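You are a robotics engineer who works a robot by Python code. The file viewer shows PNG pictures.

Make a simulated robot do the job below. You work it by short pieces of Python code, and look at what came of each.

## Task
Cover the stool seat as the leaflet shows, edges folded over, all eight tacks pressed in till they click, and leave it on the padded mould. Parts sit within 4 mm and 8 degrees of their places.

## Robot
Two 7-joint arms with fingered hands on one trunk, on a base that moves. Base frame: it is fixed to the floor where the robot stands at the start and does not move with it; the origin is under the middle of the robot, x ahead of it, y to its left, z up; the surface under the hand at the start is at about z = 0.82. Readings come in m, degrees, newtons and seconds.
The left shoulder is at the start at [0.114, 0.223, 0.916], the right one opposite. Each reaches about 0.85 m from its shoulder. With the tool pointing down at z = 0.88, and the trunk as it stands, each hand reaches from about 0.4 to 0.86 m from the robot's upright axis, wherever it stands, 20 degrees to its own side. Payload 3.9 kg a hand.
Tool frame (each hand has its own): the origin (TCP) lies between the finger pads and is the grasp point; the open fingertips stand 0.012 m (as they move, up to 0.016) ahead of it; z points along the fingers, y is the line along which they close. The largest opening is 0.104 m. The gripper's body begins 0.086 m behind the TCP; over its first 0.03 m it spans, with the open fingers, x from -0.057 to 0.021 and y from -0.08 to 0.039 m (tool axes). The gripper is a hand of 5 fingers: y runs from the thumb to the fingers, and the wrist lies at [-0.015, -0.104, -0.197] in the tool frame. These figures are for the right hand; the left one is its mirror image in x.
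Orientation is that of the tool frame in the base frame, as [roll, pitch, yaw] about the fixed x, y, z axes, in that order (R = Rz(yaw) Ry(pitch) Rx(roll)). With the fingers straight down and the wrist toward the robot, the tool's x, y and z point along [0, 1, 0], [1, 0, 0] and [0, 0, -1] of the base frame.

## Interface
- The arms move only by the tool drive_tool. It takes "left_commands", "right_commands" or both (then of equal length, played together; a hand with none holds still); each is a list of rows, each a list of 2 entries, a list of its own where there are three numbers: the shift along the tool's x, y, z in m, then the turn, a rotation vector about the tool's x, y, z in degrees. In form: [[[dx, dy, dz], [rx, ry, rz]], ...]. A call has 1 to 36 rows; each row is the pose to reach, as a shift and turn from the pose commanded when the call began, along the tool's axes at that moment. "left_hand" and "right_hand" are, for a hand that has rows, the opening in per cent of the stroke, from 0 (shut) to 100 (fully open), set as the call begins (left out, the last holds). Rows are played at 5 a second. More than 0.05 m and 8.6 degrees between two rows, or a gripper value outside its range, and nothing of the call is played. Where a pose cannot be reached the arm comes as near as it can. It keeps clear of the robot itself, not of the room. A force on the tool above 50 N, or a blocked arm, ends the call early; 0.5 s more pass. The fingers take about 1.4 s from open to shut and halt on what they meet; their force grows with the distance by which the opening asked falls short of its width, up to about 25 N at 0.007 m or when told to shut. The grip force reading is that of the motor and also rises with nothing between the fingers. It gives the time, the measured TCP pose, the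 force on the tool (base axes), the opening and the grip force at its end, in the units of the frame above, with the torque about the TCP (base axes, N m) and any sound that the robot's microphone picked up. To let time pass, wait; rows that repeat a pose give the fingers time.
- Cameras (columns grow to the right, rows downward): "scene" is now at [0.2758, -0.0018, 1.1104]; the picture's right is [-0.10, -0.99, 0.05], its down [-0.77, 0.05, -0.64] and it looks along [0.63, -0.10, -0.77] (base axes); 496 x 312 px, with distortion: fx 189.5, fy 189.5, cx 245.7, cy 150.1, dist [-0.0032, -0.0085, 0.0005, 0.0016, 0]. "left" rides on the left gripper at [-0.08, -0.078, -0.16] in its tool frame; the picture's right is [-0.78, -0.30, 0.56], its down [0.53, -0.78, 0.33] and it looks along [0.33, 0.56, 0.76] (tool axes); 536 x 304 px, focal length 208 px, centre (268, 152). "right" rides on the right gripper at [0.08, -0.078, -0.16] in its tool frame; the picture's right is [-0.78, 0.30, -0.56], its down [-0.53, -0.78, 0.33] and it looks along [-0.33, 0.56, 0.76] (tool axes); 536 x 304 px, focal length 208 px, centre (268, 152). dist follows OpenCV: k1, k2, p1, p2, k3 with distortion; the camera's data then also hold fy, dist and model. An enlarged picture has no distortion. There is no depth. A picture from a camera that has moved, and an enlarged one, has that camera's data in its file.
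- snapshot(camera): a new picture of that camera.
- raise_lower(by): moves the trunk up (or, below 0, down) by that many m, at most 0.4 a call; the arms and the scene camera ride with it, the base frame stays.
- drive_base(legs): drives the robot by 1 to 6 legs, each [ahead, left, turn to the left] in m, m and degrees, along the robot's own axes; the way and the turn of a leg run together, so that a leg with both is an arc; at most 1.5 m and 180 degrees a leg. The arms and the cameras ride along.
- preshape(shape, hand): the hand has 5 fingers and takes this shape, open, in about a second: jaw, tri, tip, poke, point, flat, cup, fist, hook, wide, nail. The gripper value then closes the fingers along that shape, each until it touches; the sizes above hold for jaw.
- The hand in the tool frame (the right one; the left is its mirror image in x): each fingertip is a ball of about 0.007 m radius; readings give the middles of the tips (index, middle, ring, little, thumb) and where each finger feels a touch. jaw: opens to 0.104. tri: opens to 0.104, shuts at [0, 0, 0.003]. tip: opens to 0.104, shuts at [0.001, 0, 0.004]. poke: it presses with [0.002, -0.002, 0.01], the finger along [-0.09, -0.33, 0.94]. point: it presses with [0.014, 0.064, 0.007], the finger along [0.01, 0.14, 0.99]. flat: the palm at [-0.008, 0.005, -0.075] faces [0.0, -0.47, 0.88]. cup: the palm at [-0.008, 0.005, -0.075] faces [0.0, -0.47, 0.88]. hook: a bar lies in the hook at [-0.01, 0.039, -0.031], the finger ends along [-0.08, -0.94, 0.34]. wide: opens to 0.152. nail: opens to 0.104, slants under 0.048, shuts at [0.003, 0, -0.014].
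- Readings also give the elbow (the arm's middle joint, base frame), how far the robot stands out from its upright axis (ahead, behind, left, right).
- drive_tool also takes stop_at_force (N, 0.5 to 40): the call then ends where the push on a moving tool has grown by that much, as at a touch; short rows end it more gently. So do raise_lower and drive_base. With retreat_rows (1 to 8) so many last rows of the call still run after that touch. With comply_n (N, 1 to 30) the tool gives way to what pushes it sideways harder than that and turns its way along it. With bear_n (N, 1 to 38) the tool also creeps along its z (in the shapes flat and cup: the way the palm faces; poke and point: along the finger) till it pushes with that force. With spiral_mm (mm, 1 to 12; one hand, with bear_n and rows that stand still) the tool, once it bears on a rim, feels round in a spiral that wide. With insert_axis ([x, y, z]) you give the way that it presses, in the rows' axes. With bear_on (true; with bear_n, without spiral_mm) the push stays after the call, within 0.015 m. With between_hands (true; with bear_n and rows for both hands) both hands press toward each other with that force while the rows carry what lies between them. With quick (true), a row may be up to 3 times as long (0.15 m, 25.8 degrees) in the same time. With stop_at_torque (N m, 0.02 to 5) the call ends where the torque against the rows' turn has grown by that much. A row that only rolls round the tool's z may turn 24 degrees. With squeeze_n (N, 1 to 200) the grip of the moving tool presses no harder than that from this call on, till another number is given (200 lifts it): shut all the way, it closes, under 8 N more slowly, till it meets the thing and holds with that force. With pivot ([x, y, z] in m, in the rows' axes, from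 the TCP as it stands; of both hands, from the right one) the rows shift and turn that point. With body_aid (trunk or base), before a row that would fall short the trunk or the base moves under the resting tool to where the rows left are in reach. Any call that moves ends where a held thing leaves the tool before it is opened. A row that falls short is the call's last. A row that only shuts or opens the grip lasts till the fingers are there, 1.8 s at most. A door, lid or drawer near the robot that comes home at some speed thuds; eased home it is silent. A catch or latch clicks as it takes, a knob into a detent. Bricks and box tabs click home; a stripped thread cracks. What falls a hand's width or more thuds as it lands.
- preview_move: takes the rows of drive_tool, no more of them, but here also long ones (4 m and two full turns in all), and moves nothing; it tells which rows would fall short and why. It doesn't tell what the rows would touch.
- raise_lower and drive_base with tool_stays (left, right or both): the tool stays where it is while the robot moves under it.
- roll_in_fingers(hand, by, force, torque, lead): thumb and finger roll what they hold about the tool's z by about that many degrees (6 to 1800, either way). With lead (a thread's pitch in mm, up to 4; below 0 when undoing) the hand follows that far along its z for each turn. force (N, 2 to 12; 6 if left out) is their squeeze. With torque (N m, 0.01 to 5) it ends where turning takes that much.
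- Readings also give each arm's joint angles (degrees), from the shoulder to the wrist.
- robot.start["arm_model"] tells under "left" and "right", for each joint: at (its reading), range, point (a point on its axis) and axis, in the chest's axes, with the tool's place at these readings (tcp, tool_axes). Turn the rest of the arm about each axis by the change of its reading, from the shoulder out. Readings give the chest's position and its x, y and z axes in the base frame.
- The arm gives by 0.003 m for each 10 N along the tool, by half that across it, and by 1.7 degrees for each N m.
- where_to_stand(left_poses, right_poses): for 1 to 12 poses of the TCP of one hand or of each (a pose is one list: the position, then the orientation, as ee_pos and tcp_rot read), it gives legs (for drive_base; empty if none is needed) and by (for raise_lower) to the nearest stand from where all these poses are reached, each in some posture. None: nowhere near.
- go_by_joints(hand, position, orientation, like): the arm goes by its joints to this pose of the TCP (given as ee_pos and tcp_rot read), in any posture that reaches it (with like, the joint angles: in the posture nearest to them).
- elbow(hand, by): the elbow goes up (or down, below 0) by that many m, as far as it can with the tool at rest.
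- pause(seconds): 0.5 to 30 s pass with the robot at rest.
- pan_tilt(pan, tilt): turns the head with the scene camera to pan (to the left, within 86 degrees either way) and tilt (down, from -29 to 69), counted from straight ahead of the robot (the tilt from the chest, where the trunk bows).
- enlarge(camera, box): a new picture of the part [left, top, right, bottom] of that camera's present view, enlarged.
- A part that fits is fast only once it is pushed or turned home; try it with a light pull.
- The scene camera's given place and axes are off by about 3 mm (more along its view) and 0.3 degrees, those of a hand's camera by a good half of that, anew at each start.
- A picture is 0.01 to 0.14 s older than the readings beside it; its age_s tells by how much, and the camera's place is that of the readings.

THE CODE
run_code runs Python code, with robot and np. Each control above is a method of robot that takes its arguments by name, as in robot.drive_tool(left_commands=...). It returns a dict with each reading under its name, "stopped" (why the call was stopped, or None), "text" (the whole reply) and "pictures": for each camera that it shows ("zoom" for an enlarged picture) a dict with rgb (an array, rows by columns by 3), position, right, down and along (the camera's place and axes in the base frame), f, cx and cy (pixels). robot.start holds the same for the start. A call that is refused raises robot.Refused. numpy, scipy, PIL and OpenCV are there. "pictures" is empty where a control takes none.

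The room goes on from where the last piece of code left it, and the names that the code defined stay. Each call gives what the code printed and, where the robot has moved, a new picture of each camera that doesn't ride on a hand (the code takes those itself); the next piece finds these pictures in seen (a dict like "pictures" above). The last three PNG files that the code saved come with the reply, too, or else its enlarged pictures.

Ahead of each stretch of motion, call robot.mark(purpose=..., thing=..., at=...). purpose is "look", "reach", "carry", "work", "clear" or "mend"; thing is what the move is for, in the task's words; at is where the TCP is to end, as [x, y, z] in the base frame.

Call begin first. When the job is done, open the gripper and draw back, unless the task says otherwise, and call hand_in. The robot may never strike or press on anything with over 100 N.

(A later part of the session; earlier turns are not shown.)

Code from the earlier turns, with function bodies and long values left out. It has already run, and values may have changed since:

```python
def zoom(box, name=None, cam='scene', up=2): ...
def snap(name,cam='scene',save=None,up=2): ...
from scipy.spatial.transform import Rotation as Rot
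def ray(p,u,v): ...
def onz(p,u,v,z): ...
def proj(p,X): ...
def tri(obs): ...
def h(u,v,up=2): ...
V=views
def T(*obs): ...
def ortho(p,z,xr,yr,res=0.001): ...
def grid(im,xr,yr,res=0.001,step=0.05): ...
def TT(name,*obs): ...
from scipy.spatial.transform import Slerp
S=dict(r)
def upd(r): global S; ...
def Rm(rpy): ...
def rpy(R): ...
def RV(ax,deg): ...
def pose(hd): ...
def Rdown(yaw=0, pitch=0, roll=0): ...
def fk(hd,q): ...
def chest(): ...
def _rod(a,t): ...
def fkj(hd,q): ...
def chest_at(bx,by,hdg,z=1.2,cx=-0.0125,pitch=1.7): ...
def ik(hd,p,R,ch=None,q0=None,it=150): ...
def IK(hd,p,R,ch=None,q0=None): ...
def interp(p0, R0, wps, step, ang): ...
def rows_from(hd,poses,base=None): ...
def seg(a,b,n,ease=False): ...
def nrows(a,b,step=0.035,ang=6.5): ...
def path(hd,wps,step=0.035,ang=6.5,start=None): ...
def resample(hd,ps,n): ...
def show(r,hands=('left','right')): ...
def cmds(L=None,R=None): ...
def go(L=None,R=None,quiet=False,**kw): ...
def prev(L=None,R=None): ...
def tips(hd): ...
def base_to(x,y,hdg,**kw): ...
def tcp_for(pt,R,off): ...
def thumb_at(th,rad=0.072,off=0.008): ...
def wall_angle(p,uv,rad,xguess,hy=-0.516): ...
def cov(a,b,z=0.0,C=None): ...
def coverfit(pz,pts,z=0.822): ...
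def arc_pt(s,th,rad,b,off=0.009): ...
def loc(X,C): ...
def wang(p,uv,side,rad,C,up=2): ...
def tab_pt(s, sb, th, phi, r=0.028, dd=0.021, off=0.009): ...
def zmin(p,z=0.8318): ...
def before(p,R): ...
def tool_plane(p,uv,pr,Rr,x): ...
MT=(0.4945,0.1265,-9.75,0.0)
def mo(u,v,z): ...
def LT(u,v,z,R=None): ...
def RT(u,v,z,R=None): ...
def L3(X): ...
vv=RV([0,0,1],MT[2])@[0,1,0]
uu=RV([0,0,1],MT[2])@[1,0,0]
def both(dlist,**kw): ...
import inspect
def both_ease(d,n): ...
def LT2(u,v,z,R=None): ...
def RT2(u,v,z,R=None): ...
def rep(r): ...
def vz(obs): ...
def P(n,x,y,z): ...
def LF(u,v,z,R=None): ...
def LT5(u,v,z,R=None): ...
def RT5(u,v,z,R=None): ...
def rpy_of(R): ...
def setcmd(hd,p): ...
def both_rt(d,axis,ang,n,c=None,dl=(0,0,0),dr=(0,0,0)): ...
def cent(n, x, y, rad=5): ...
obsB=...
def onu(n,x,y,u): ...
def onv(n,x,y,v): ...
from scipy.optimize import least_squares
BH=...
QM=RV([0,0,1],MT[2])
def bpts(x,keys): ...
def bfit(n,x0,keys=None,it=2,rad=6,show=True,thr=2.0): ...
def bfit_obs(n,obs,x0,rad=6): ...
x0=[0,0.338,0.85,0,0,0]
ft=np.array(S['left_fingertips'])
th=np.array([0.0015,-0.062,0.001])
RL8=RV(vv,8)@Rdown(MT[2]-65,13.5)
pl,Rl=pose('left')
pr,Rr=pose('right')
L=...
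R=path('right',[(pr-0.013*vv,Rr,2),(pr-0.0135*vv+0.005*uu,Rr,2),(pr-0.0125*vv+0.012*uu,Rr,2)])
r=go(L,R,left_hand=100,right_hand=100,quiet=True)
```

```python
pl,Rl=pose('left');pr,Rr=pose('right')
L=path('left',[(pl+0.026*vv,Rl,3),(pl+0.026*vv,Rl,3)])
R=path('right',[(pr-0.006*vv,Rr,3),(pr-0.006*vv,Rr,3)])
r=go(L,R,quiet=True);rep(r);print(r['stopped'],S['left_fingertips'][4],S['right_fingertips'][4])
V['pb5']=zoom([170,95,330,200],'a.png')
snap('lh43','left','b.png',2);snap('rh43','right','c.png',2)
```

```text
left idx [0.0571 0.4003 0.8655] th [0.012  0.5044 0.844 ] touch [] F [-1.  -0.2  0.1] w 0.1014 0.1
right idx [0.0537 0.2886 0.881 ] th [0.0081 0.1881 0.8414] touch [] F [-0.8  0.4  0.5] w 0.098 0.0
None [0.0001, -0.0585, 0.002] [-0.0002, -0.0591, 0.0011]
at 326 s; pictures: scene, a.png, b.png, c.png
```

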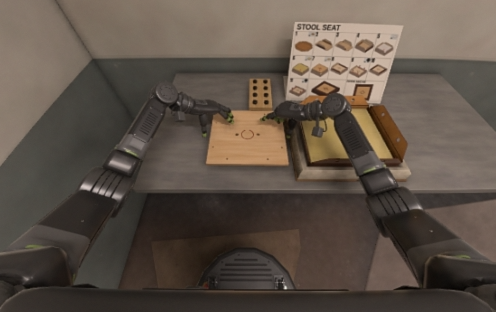

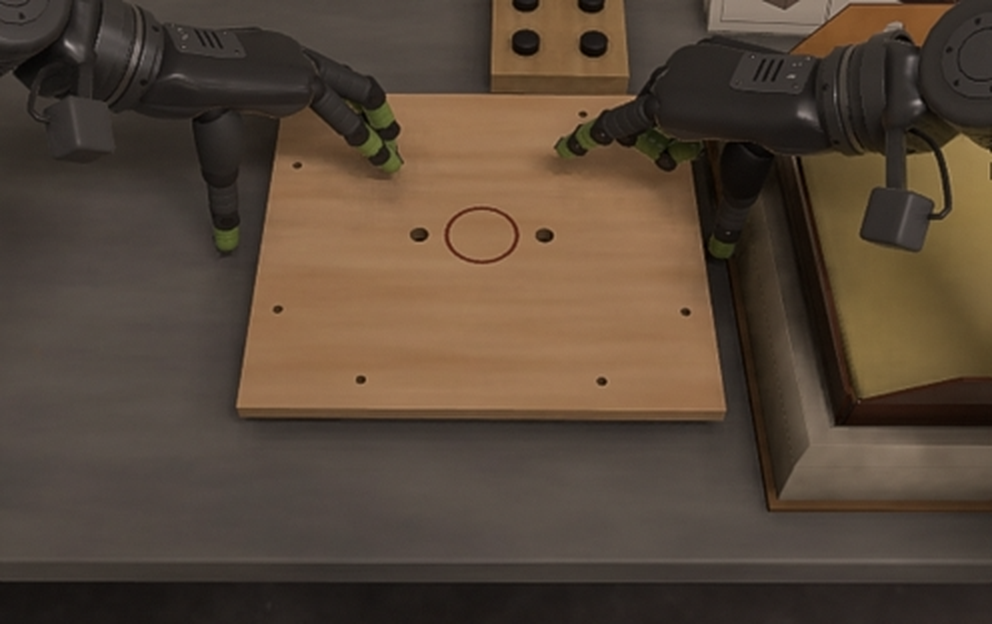

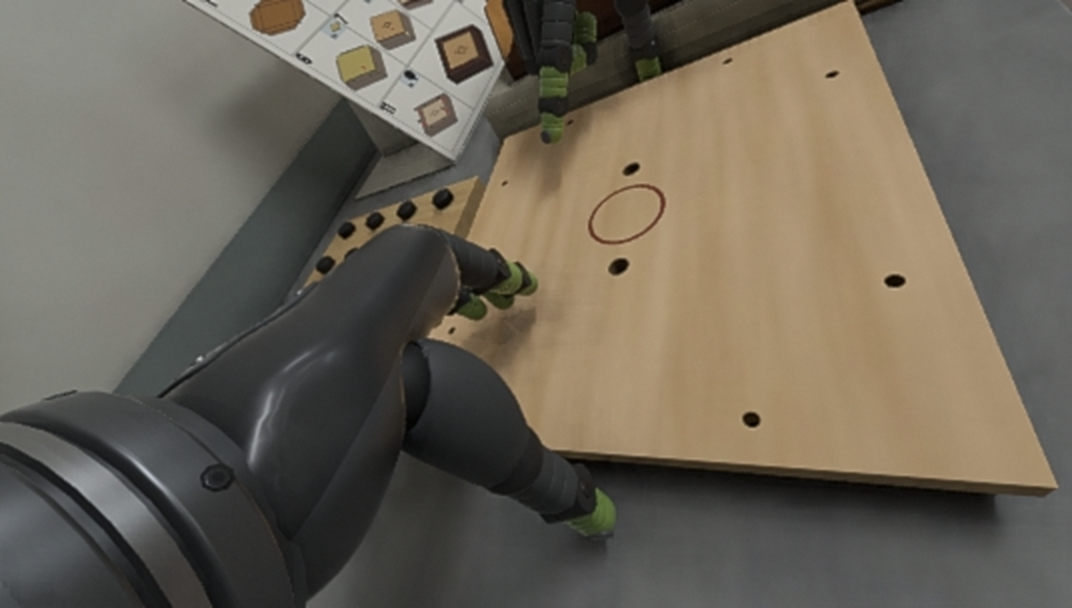

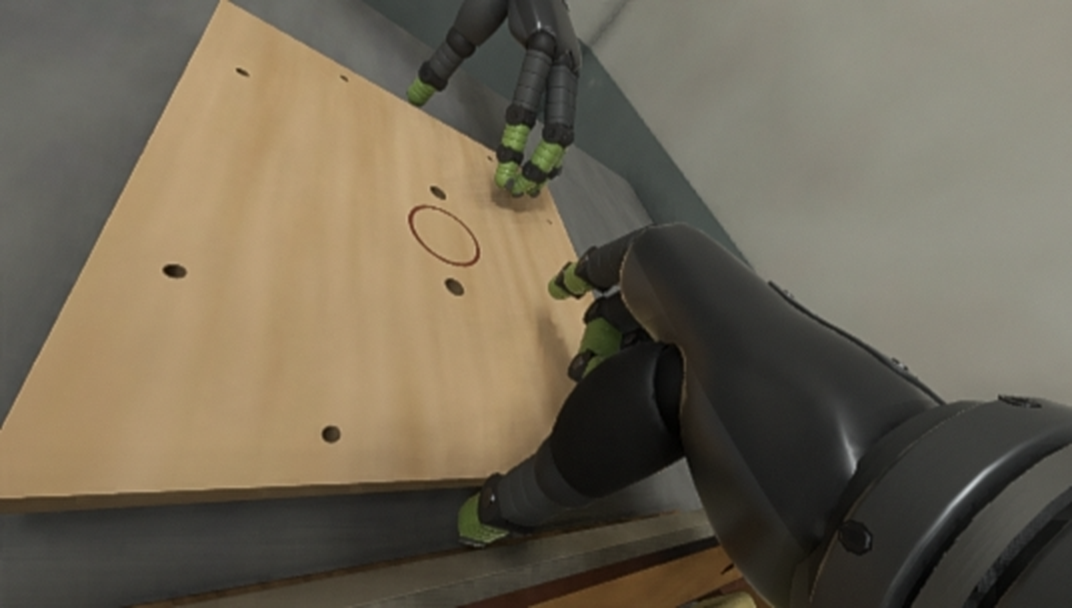

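```python
x0=[0.01,0.341,0.85,0,0,0]
bfit_obs('pb5',{'NL':(361,380),'NR':(601,381),'LN':(278,309),'LF':(297,165),'RN':(686,312),'FR':(583,114),'VL':(419,234),'VR':(544,235)},x0)
for n,qs in (('lh43',((619,266),(631,168),(751,419),(895,281))),('rh43',((455,287),(438,192),(331,434),(175,270))),('pb5',((419,234),(544,235)))):
    print(n,[np.round(L3(onz(V[n],*cent(n,*q,rad=7),0.849))[:2],4).tolist() for q in qs])
print(np.round([L3(t) for t in tips('left')],4))
```

```text
pb5 [0.0144 0.3409 0.851 ] roll,pitch,yaw [ 0.01 -0.91 -0.6 ] res [0.5 0.3 0.2 0.2 0.7 9.  0.1 0.4]
lh43 [[0.011, 0.3834], [0.0107, 0.3056], [-0.0465, 0.4651], [-0.0955, 0.4135]]
rh43 [[0.0093, 0.2987], [0.008, 0.3734], [-0.0495, 0.2166], [-0.0987, 0.2695]]
pb5 [[0.0167, 0.3811], [0.0162, 0.3011]]
[[0.0571 0.4003 0.8655]
 [0.0733 0.4063 0.8631]
 [0.0891 0.4126 0.8646]
 [0.1019 0.4265 0.8811]
 [0.012  0.5044 0.844 ]]
at 326 s; pictures: none, as the robot has not moved
```

```python
def about_thumb(hd,u,v,z,Q=np.eye(3)):
    p,R_=pose(hd);t=tips(hd)[4];return (mo(u,v,z)+Q@(p-t),Q@R_)
pl,Rl=pose('left')
Qp=RV(Rl[:,0],1.1)
L=path('left',[about_thumb('left',0.022,0.497,0.8415,Qp)+(2,),about_thumb('left',0.022,0.4895,0.8405,Qp)+(2,)])
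R=path('right',[about_thumb('right',0.0218,0.189,0.8405)+(2,),about_thumb('right',0.0218,0.1925,0.840)+(2,)])
r=go(L,R,quiet=True);rep(r);print(np.round([L3(t) for t in tips('left')],4))
robot.mark(purpose='carry',thing='board',at=[float(x) for x in RT5(0.013,-0.148,0.897)[0]])
Z=[[[0,0,0],[0,0,0]]]*6
r=upd(robot.drive_tool(left_commands=Z,right_commands=Z,between_hands=True,bear_n=11));rep(r);print(r['stopped'],S['left_fingertips'][4],S['right_fingertips'][4])
ok=abs(r['left_force'][1])>7 and abs(r['right_force'][1])>7
if ok:
    r=upd(robot.raise_lower(by=0.018));rep(r);print(r['stopped'],S['left_fingertips'][4],S['right_fingertips'][4])
V['pb6']=zoom([170,95,330,200],'a.png')
snap('lh44','left','b.png',2);snap('rh44','right','c.png',2)
```

```text
left idx [0.0658 0.3848 0.8586] th [0.0208 0.4893 0.8391] touch [array([0.0212, 0.4821, 0.8444])] F [-0.1  0.4  0.4] w 0.1009 0.0
right idx [0.069  0.2916 0.8774] th [0.0233 0.1912 0.8378] touch [] F [-0.2  1.  -0.3] w 0.0929 0.0
[[0.0658 0.3848 0.8586]
 [0.082  0.3908 0.8563]
 [0.0978 0.3971 0.8578]
 [0.1107 0.4107 0.8745]
 [0.0208 0.4893 0.8391]]
left idx [0.0674 0.3751 0.8586] th [0.0224 0.4872 0.8396] touch [array([0.0239, 0.4811, 0.8454])] F [ 0.5 11.5  1.3] w 0.1031 0.0
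right idx [0.0689 0.3038 0.8766] th [0.022  0.1961 0.8383] touch [array([0.0222, 0.2018, 0.8431])] F [ -0.2 -10.3   1.2] w 0.0976 0.1
None [0.0027, -0.0651, 0.0003] [-0.0016, -0.0654, -0.0011]
left idx [0.068  0.3708 0.877 ] th [0.0221 0.4741 0.8575] touch [] F [-0.5  0.   0.1] w 0.0958 0.0
right idx [0.0704 0.3082 0.8961] th [0.0251 0.2117 0.8563] touch [] F [-0.1 -0.   0.1] w 0.0927 0.1
None [-0.001, -0.0578, 0.002] [0.0012, -0.0557, 0.0029]
at 333 s; pictures: scene, a.png, b.png, c.png
```

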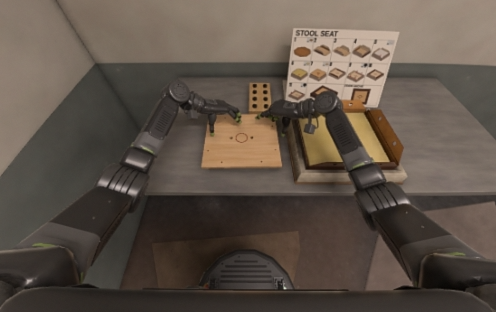

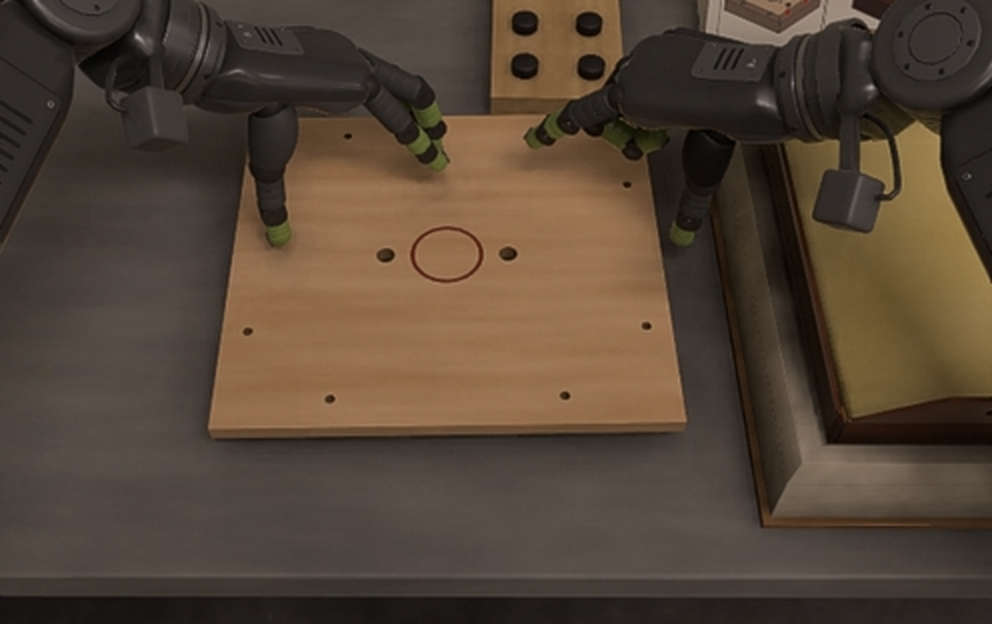

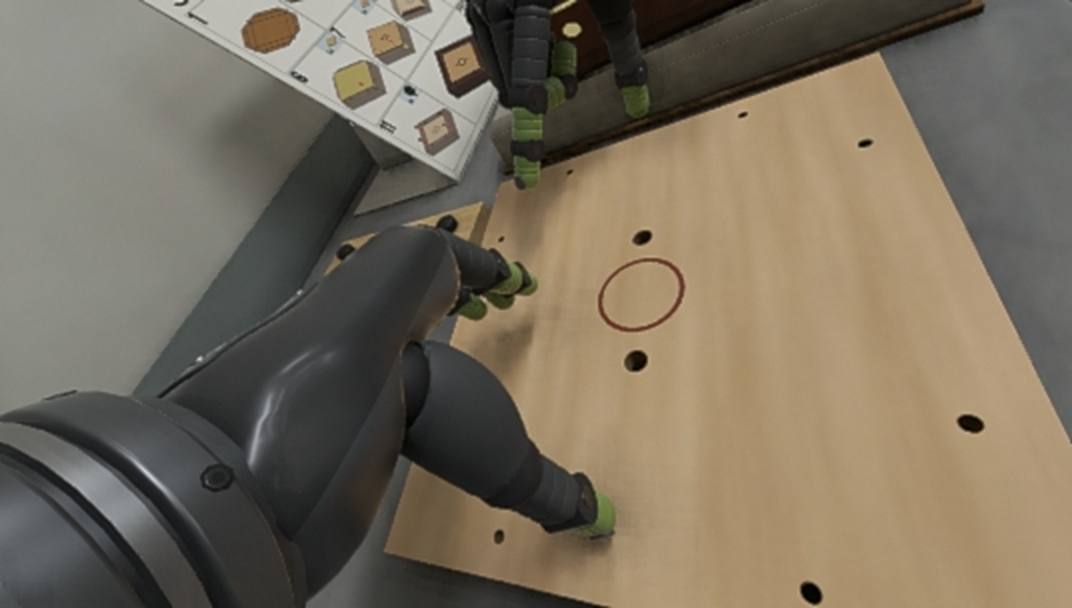

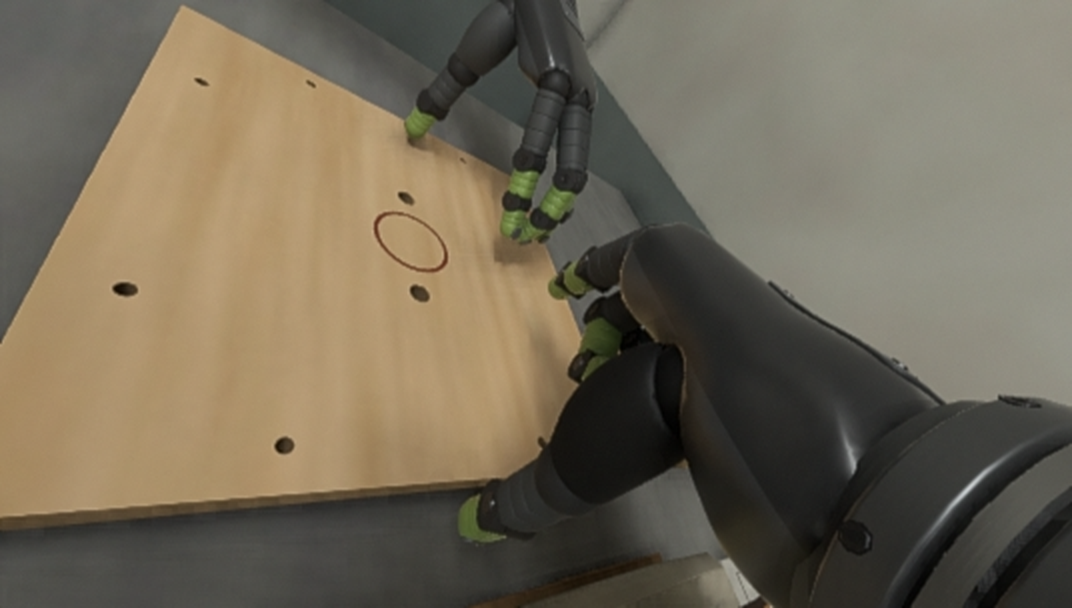

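```python
x0=[0.01,0.362,0.85,0,0,0]
bfit_obs('pb6',{'NL':(329,398),'NR':(565,395),'LN':(248,331),'RN':(646,326),'RF':(627,184),'FL':(348,136),'VL':(386,255),'VR':(508,253)},x0)
for n,qs in (('lh44',((636,361),(642,237),(811,592),(970,424))),('rh44',((420,293),(405,198),(285,445),(125,289))),('pb6',((386,255),(508,253)))):
    print(n,[np.round(L3(onz(V[n],*cent(n,*q,rad=8),0.849))[:2],4).tolist() for q in qs])
ft=np.array([[-0.0062,0.059,0.0035],[0.011,0.059,0.004],[0.0275,0.06,0.0008],[0.0426,0.0567,-0.019]]);th=np.array([0.0015,-0.062,0.001])
for yw,p_,rv in ((-65,27,22),(-65,27,25),(-55,30,24),(-55,30,22),(-45,33,24),(-45,33,21)):
    R_=RV(vv,rv)@Rdown(MT[2]+yw,p_);o=(ft-th)@R_.T@QM
    zt=QM.T@R_@np.array([0,-np.sin(np.radians(12)),np.cos(np.radians(12))])
    print(yw,p_,rv,np.round(o[1:],3).tolist(),'lean',np.degrees(np.arctan2(-zt[1],-zt[2])).round(1))
    prev(path('left',[LT5(0.022,0.51,0.838,R_)+(5,)]),None)
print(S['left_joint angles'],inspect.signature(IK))
```

```text
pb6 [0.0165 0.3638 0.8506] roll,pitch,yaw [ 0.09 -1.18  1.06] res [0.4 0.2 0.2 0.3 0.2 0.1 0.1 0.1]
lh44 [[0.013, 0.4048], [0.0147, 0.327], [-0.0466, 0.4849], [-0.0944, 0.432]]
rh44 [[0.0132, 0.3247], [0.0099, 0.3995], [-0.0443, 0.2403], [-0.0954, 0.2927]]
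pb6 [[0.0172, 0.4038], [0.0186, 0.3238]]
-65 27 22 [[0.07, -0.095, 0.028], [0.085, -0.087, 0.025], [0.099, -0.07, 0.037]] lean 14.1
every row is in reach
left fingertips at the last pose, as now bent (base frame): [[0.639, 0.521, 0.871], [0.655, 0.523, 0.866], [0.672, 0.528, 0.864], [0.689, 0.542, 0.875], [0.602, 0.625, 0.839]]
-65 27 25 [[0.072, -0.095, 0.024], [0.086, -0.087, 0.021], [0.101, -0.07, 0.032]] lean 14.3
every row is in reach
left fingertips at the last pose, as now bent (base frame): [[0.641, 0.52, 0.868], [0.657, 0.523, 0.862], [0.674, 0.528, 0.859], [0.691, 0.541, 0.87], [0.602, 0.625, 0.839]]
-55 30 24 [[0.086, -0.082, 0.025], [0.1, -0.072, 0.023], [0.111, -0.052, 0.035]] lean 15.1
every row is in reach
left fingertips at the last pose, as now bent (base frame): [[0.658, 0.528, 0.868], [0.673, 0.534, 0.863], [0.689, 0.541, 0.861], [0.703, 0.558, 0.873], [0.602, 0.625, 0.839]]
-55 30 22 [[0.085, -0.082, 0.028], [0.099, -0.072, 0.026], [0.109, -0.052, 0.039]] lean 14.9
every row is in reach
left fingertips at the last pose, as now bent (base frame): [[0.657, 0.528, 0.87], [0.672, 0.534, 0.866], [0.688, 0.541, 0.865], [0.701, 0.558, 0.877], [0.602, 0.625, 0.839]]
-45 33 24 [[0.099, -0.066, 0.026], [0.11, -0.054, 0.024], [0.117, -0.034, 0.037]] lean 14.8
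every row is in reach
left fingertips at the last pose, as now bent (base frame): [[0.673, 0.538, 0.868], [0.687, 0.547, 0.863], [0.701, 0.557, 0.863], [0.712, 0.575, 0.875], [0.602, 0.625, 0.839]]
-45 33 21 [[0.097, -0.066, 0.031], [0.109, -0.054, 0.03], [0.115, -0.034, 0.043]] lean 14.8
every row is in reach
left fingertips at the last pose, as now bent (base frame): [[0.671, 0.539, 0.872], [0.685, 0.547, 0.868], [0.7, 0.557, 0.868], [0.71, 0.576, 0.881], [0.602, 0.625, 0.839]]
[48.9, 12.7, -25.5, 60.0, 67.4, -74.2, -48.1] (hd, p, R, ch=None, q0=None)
at 335 s; pictures: scene
```

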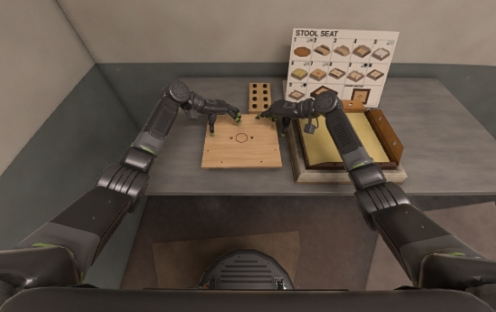

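```python
from scipy.optimize import brentq
f=lambda rv:((ft-th)@(RV(vv,rv)@Rdown(MT[2]-65,31)).T)[:,2].min()-0.0205
rv=brentq(f,10,45);RL9=RV(vv,rv)@Rdown(MT[2]-65,31);RR9=Rdown(MT[2]+65,31)
print(rv,np.round((ft-th)@RL9.T@QM,3).tolist(),np.round((np.array([[0.058,0.03,-0.06],[0.058,0.0,-0.1],[0.015,-0.104,-0.197]])-th)@RL9.T@QM,3).tolist())
mid=Slerp([0,1],Rot.from_matrix([pose('left')[1],RL9]))(0.5).as_matrix()
L=path('left',[LT5(0.021,0.50,0.869,mid)+(3,),LT5(0.020,0.518,0.856,RL9)+(3,),LT5(0.020,0.5145,0.839,RL9)+(3,)])
R=path('right',[RT5(0.0255,0.209,0.857,Rdown(MT[2]+65,25))+(3,),RT5(0.0255,0.209,0.85,RR9)+(3,),RT5(0.0255,0.2135,0.839,RR9)+(3,)])
prev(L,R)
robot.mark(purpose='mend',thing='board',at=[float(x) for x in R[-1][0]])
r=go(L,R,left_hand=100,right_hand=100,quiet=True);rep(r);print(r['stopped'],S['left_fingertips'][4],S['right_fingertips'][4],S['left_joint angles']);print(np.round([L3(t) for t in tips('left')],4))
V['pb7']=zoom([160,95,320,200],'a.png')
snap('lh45','left','b.png',2);snap('rh45','right','c.png',2)
```

```text
30.131596531609627 [[0.063, -0.098, 0.033], [0.076, -0.091, 0.025], [0.09, -0.084, 0.021], [0.105, -0.066, 0.03]] [[0.112, -0.019, 0.05], [0.104, 0.023, 0.077], [0.034, 0.131, 0.151]]
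every row is in reach
left fingertips at the last pose, as now bent (base frame): [[0.645, 0.528, 0.871], [0.66, 0.531, 0.864], [0.677, 0.536, 0.86], [0.694, 0.55, 0.868], [0.601, 0.63, 0.84]]
right fingertips at the last pose, as now bent (base frame): [[0.612, 0.415, 0.9], [0.575, 0.345, 0.91], [0.584, 0.331, 0.915], [0.591, 0.321, 0.921], [0.555, 0.332, 0.841]]
left idx [0.0805 0.4194 0.8692] th [0.0199 0.5138 0.8384] touch [] F [-0.  -0.4  0.8] w 0.0976 0.1
right idx [0.0671 0.3042 0.9007] th [0.0261 0.2116 0.841 ] touch [] F [ 0.3  0.2 -0.2] w 0.0914 0.1
None [0.0001, -0.0593, 0.0015] [-0.0005, -0.0594, 0.0006] [56.3, 11.9, -16.9, 31.8, 79.1, -80.3, -57.3]
[[0.0805 0.4194 0.8692]
 [0.0949 0.4254 0.8614]
 [0.1097 0.4328 0.8572]
 [0.1245 0.4509 0.8664]
 [0.0199 0.5138 0.8384]]
at 340 s; pictures: scene, a.png, b.png, c.png
```

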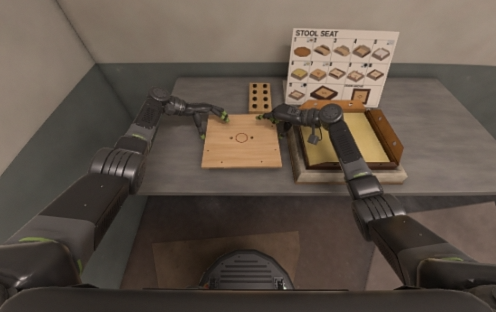

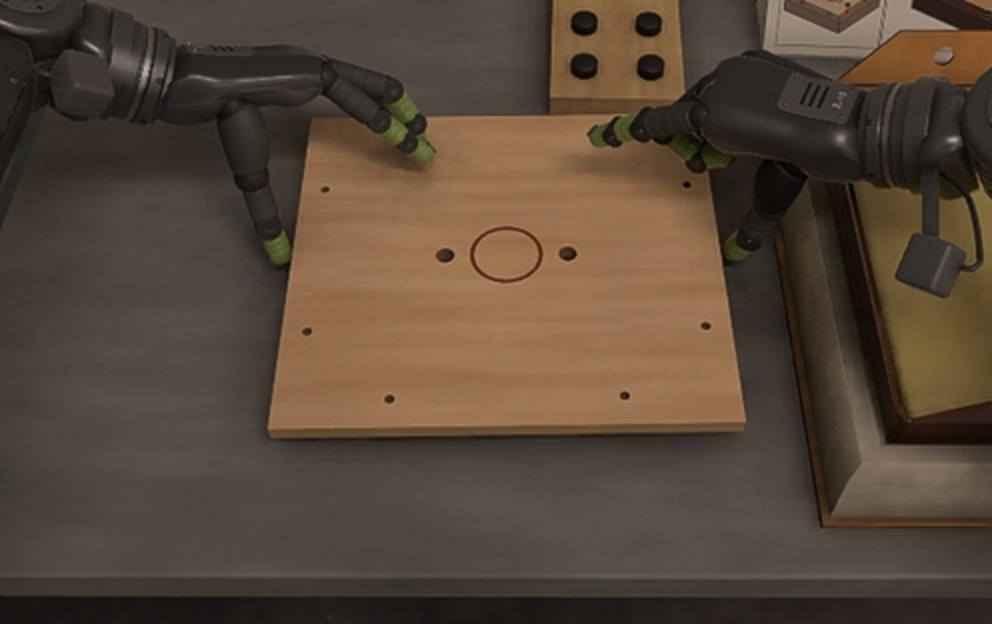

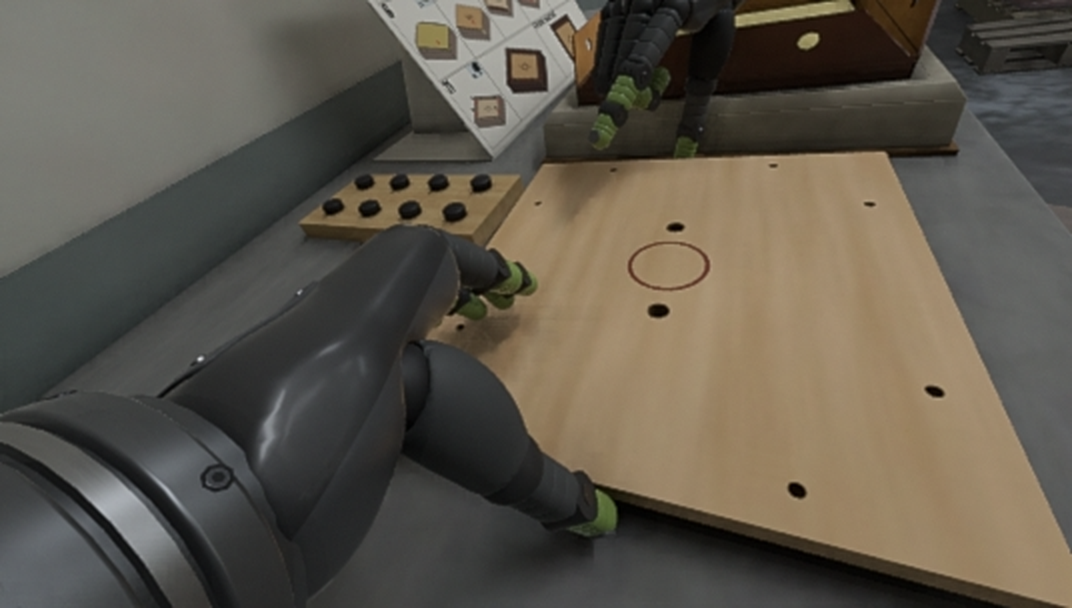

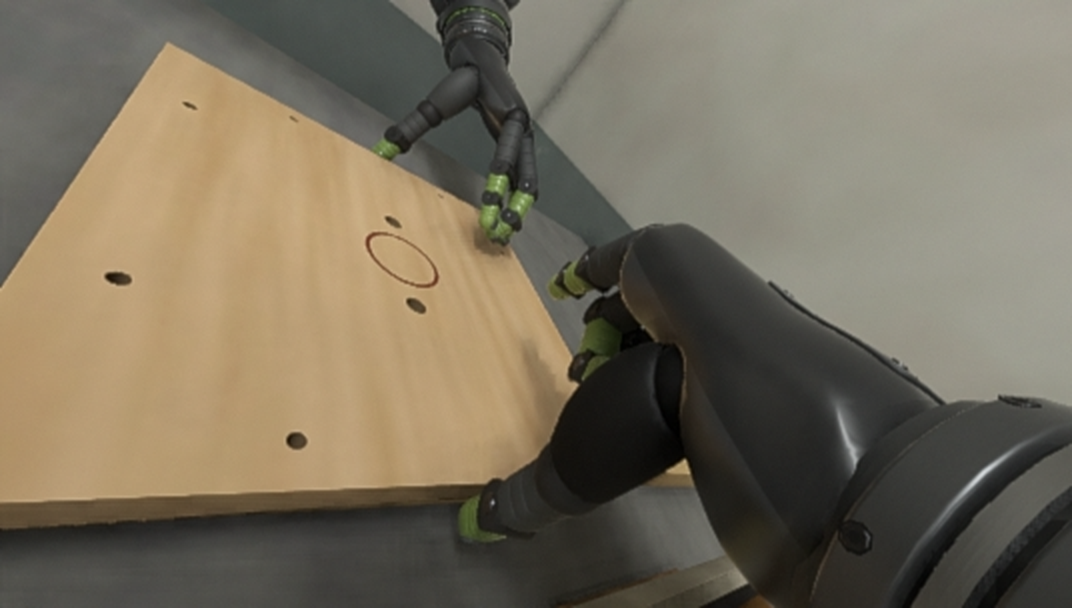

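```python
robot.mark(purpose='carry',thing='board',at=[float(x) for x in RT5(0.013,-0.148,0.90,RR9)[0]])
pl,Rl=pose('left');pr,Rr=pose('right')
L=path('left',[(pl+[0,0,0.0005]-0.002*vv,Rl,2),(pl+[0,0,0.0005]-0.002*vv,Rl,7)]);R=path('right',[(pr+[0,0,-0.0035]+0.004*vv,Rr,2),(pr+[0,0,-0.0035]+0.004*vv,Rr,7)])
r=go(L,R,between_hands=True,bear_n=14,quiet=True);rep(r);print(r['stopped'],S['left_fingertips'][4],S['right_fingertips'][4]);print(np.round(L3(tips('left')[2]),4))
ok=abs(r['left_force'][1])>10 and abs(r['right_force'][1])>10
if ok:
    r=upd(robot.raise_lower(by=0.015));rep(r);print(r['stopped'],S['left_fingertips'][4],S['right_fingertips'][4]);print(np.round(L3(tips('left')[2]),4))
V['pb8']=zoom([160,95,320,200],'a.png')
snap('lh46','left','b.png',2);snap('rh46','right','c.png',2)
```

```text
left idx [0.079  0.4056 0.8715] th [0.0173 0.5089 0.8414] touch [array([0.0175, 0.5049, 0.8419])] F [ 0.8 14.4 -0.9] w 0.1031 0.1
right idx [0.0674 0.3207 0.8955] th [0.0256 0.2191 0.8353] touch [array([0.0254, 0.224 , 0.8373])] F [  0.3 -14.5   1.9] w 0.0977 0.1
None [0.002, -0.0669, -0.0011] [-0.0025, -0.0671, -0.0007]
[0.1084 0.4188 0.8597]
left idx [0.079  0.4077 0.8853] th [0.0162 0.5111 0.856 ] touch [array([0.0148, 0.5077, 0.8561])] F [-0.3 13.7 -3.1] w 0.1031 0.1
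right idx [0.0671 0.3227 0.9067] th [0.022  0.2212 0.8476] touch [array([0.0216, 0.2259, 0.8488])] F [  1.1 -14.2  -3.3] w 0.0977 0.1
None [0.0005, -0.0674, -0.0022] [0.0003, -0.0676, -0.003]
[0.1084 0.4208 0.8735]
at 344 s; pictures: scene, a.png, b.png, c.png
```

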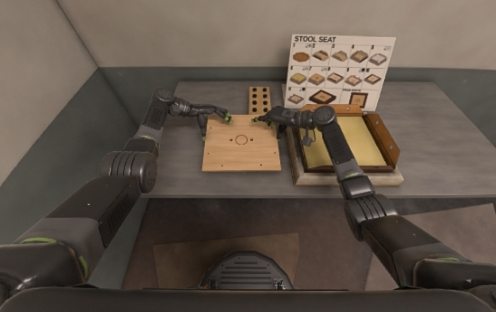

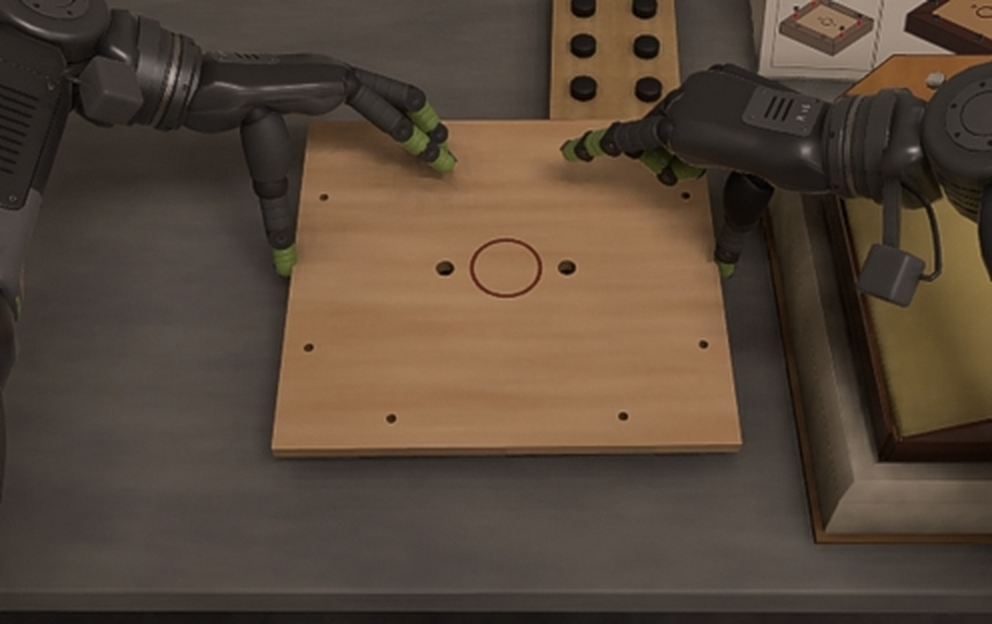

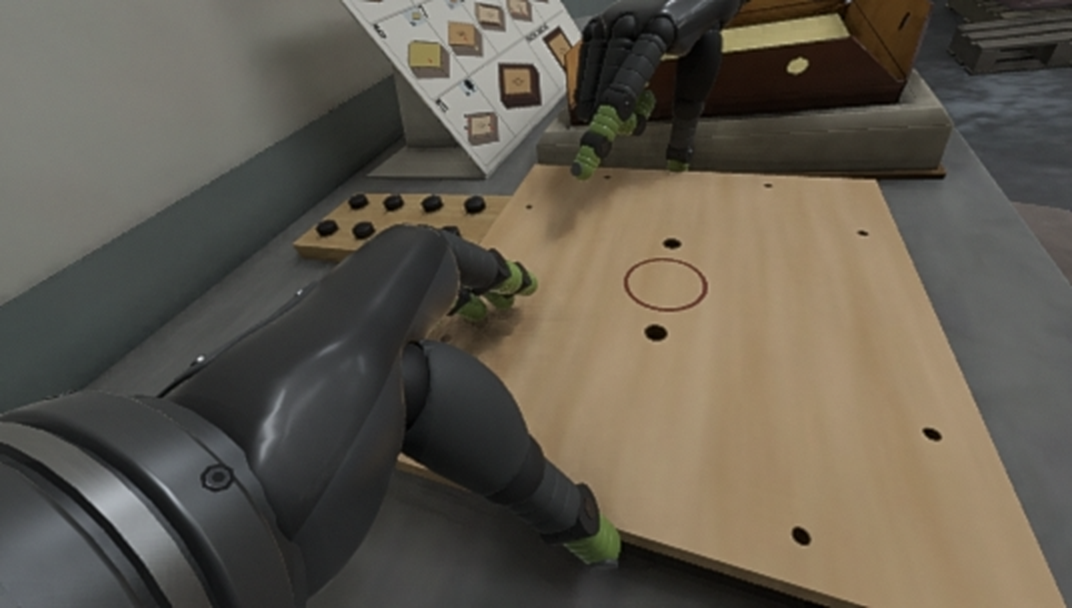

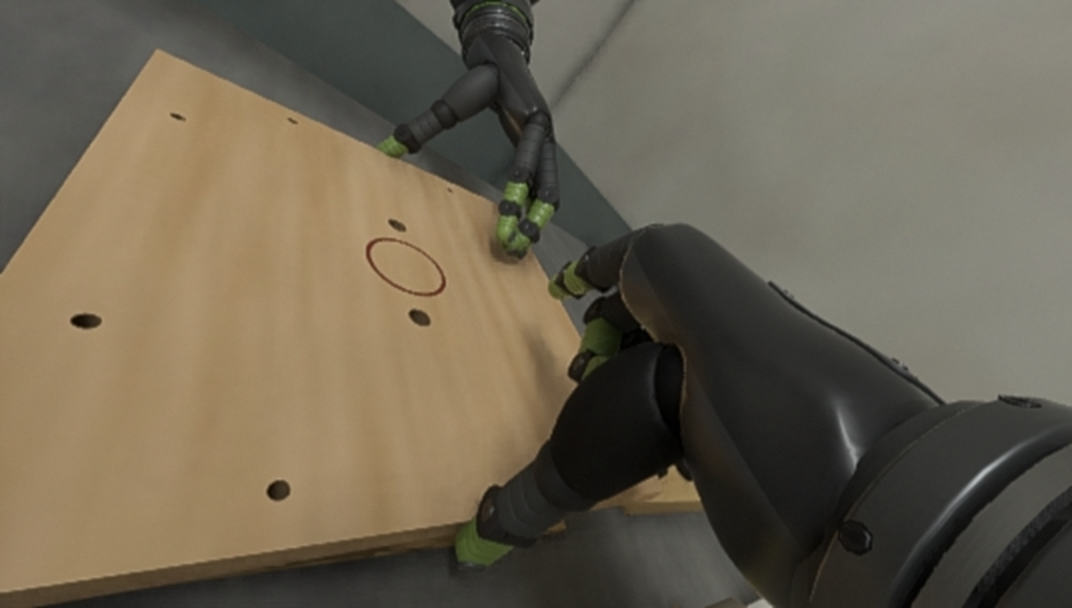

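```python
x0=[0.012,0.364,0.86,0,0,1]
x=bfit_obs('pb8',{'NL':(391,418),'NR':(623,416),'LN':(308,347),'LF':(324,197),'RN':(703,344),'RF':(685,195),'VL':(445,268),'VR':(567,267)},x0)
for n,qs in (('lh46',{'VL':(656,332),'VR':(672,243),'NL':(932,434),'NR':(863,233),'LN':(801,536)}),('rh46',{'VL':(397,225),'VR':(419,317),'NL':(178,117),'NR':(86,321),'RN':(279,490)})):
    bfit_obs(n,qs,x0,9)
print(S['left_joint angles'],S['left_elbow'],S['trunk travel left (down, up)'])
```

```text
pb8 [0.0128 0.3641 0.8624] roll,pitch,yaw [ 0.45 -5.83  1.16] res [0.3 0.4 0.6 0.2 0.1 7.  0.2 0.3]
lh46 [0.0126 0.3649 0.8566] roll,pitch,yaw [ 1.4  -4.15  1.04] res [0.4 1.1 0.8 0.3 0.1]
rh46 [0.0102 0.3636 0.857 ] roll,pitch,yaw [-0.05 -4.68  1.48] res [2.7 0.3 0.5 0.8 0.3]
[55.3, 7.1, -4.0, 31.7, 65.5, -83.3, -58.2] [0.3551, 0.7693, 1.0432] [-0.332, 0.059]
at 344 s; pictures: none, as the robot has not moved
```

```python
L,R=both([((0,0,0.035),5)]);prev(L,R)
print([j['range'] for j in robot.start['arm_model']['left']['joints']] if 'joints' in robot.start['arm_model']['left'] else robot.start['arm_model']['left'].keys())
r=upd(robot.raise_lower(by=0.055));rep(r);print(r['stopped'],S['left_fingertips'][4],S['right_fingertips'][4],S['left_joint angles'],S['trunk travel left (down, up)']);print(np.round(L3(tips('left')[2]),4))
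V['pb9']=zoom([160,95,320,200],'a.png')
snap('lh47','left','b.png',2);snap('rh47','right','c.png',2)
```

```text
every row is in reach
left fingertips at the last pose, as now bent (base frame): [[0.641, 0.508, 0.922], [0.656, 0.511, 0.915], [0.673, 0.516, 0.911], [0.69, 0.531, 0.92], [0.597, 0.614, 0.892]]
right fingertips at the last pose, as now bent (base frame): [[0.617, 0.437, 0.945], [0.58, 0.367, 0.955], [0.589, 0.353, 0.961], [0.596, 0.343, 0.966], [0.557, 0.347, 0.884]]
dict_keys(['at', 'range', 'point', 'axis', 'slides', 'tcp', 'tool_axes'])
left idx [0.0789 0.4105 0.9398] th [0.0188 0.5109 0.9097] touch [array([0.0196, 0.5052, 0.9113])] F [-1.8 22.3 -1.5] w 0.1031 0.1
right idx [0.0672 0.3177 0.96  ] th [0.0255 0.2198 0.9011] touch [array([0.0255, 0.2262, 0.9028])] F [  0.4 -22.8  -2.9] w 0.0977 0.1
None [0.0014, -0.0637, 0.0003] [-0.0007, -0.0635, 0.0001] [56.5, 5.6, 2.4, 28.3, 58.8, -84.7, -60.7] [-0.387, 0.004]
[0.1075 0.4237 0.929 ]
at 348 s; pictures: scene, a.png, b.png, c.png
```

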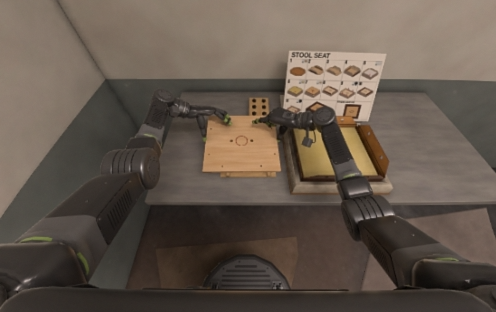

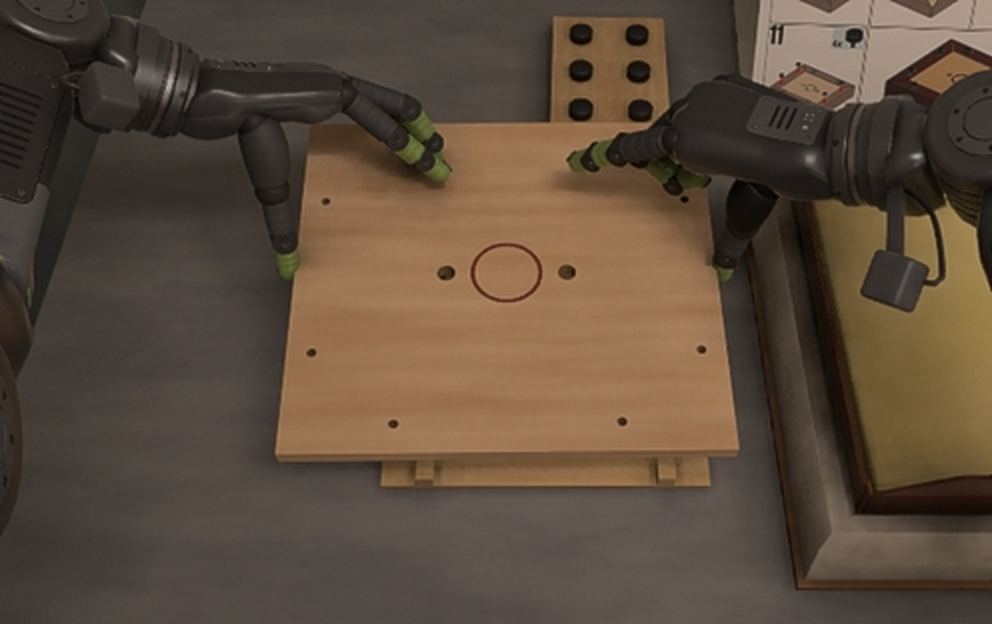

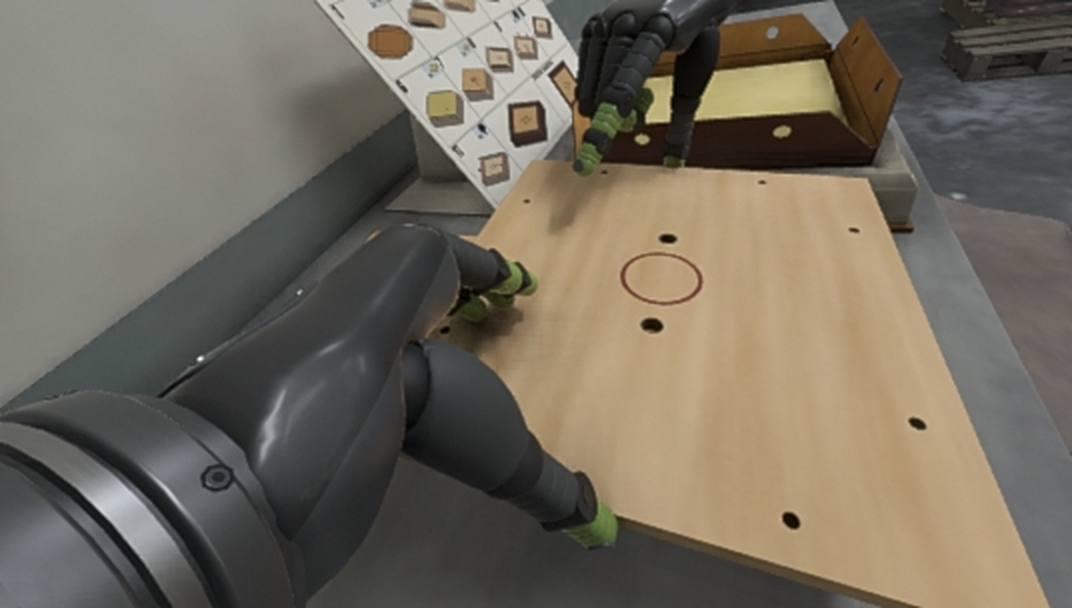

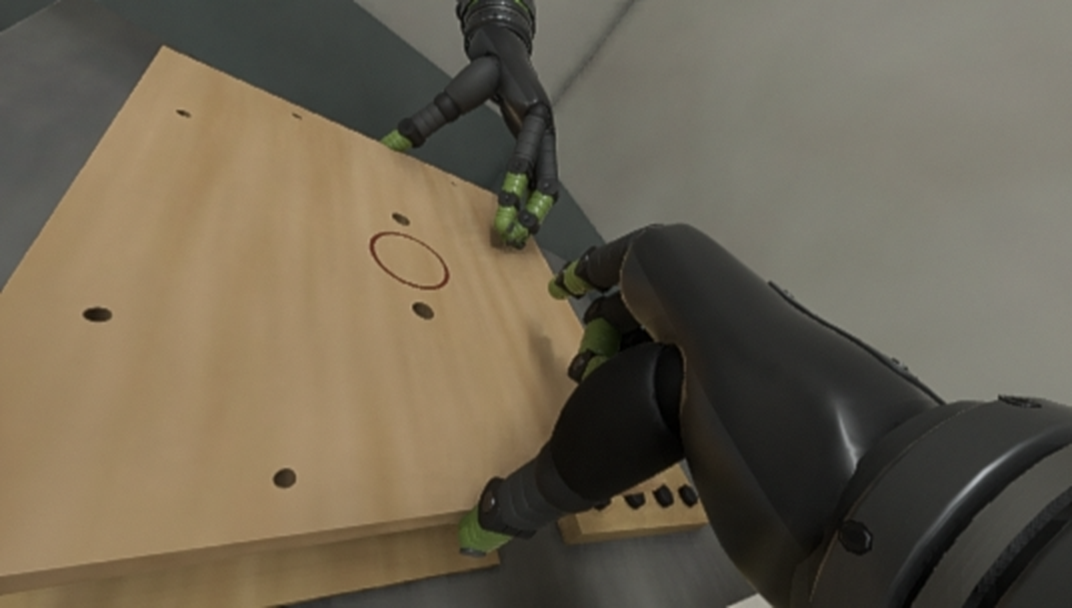

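```python
x0=[0.012,0.364,0.915,0,-5,1]
x=bfit_obs('pb9',{'NL':(393,423),'NR':(622,421),'LN':(311,352),'LF':(326,201),'RN':(701,349),'VL':(446,272),'VR':(567,272)},x0)
for n,qs in (('lh47',{'VL':(652,325),'VR':(668,238),'NL':(917,423),'NR':(854,230),'LN':(791,520)}),('rh47',{'VL':(401,219),'VR':(423,311),'NL':(184,113),'NR':(97,314),'RN':(285,478)})):
    bfit_obs(n,qs,x0,9)
print(robot.start['arm_model']['left']['range'])
L,R=both([((0,0,0.04),5)]);prev(L,R)
for dz in (0,0.04):
    p,R_=pose('left');print(IK('left',p+[0,0,dz],R_,q0=S['left_joint angles']))
```

```text
pb9 [0.0157 0.3638 0.9176] roll,pitch,yaw [ 0.46 -7.55  0.99] res [0.3 0.4 0.5 0.1 0.3 0.1 0.1]
lh47 [0.0154 0.3634 0.9114] roll,pitch,yaw [ 1.44 -5.32  1.01] res [0.5 1.4 0.8 0.3 0.1]
rh47 [0.0108 0.3626 0.9133] roll,pitch,yaw [ 0.14 -5.74  1.67] res [2.6 0.2 0.4 0.9 0.3]
[[-66.0, 170.0], [-23.0, 147.0], [-147.0, 147.0], [2.0, 144.0], [-164.0, 164.0], [-115.0, 115.0], [-172.0, 172.0]]
every row is in reach
left fingertips at the last pose, as now bent (base frame): [[0.641, 0.508, 0.982], [0.656, 0.511, 0.975], [0.672, 0.516, 0.972], [0.69, 0.531, 0.98], [0.596, 0.613, 0.952]]
right fingertips at the last pose, as now bent (base frame): [[0.617, 0.437, 1.005], [0.58, 0.367, 1.015], [0.589, 0.352, 1.021], [0.595, 0.342, 1.026], [0.558, 0.349, 0.944]]
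err 0.000 m 12 q[63, 8, -12, 14, 74, -80, -67] el[0.37, 0.76, 1.15] wr[0.66, 0.74, 1.06]
err 0.000 m 29 q[60, 13, -27, 31, 87, -80, -54] el[0.36, 0.79, 1.13] wr[0.66, 0.74, 1.1]
at 350 s; pictures: scene
```

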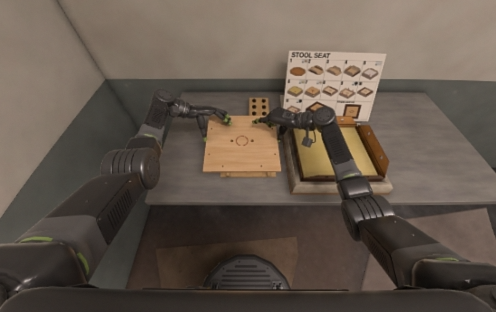

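```python
L,R=both_rt((0,0,0.036),vv,0,7,dr=(0,0,0.002))
r=go(L,R,between_hands=True,bear_n=18,quiet=True);rep(r);print(r['stopped'],S['left_fingertips'][4],S['right_fingertips'][4],S['left_joint angles']);print(np.round(L3(tips('left')[2]),4))
V['pb10']=zoom([160,80,320,185],'a.png')
snap('lh48','left','b.png',2);snap('rh48','right','c.png',2)
```

```text
left idx [0.0784 0.411  0.9763] th [0.0176 0.5098 0.9466] touch [array([0.1097, 0.422 , 0.9593]), array([0.0185, 0.5051, 0.948 ])] F [-1.1 17.8 -2.4] w 0.1031 0.0
right idx [0.068  0.3159 0.9989] th [0.0266 0.2196 0.9402] touch [array([0.0262, 0.2252, 0.9409])] F [  0.7 -18.3  -3.2] w 0.0977 0.0
None [0.0002, -0.0627, 0.0004] [-0.0005, -0.0621, 0.0009] [55.2, 5.8, 2.5, 37.4, 58.8, -88.8, -54.1]
[0.107  0.4248 0.9658]
at 355 s; pictures: scene, a.png, b.png, c.png
```

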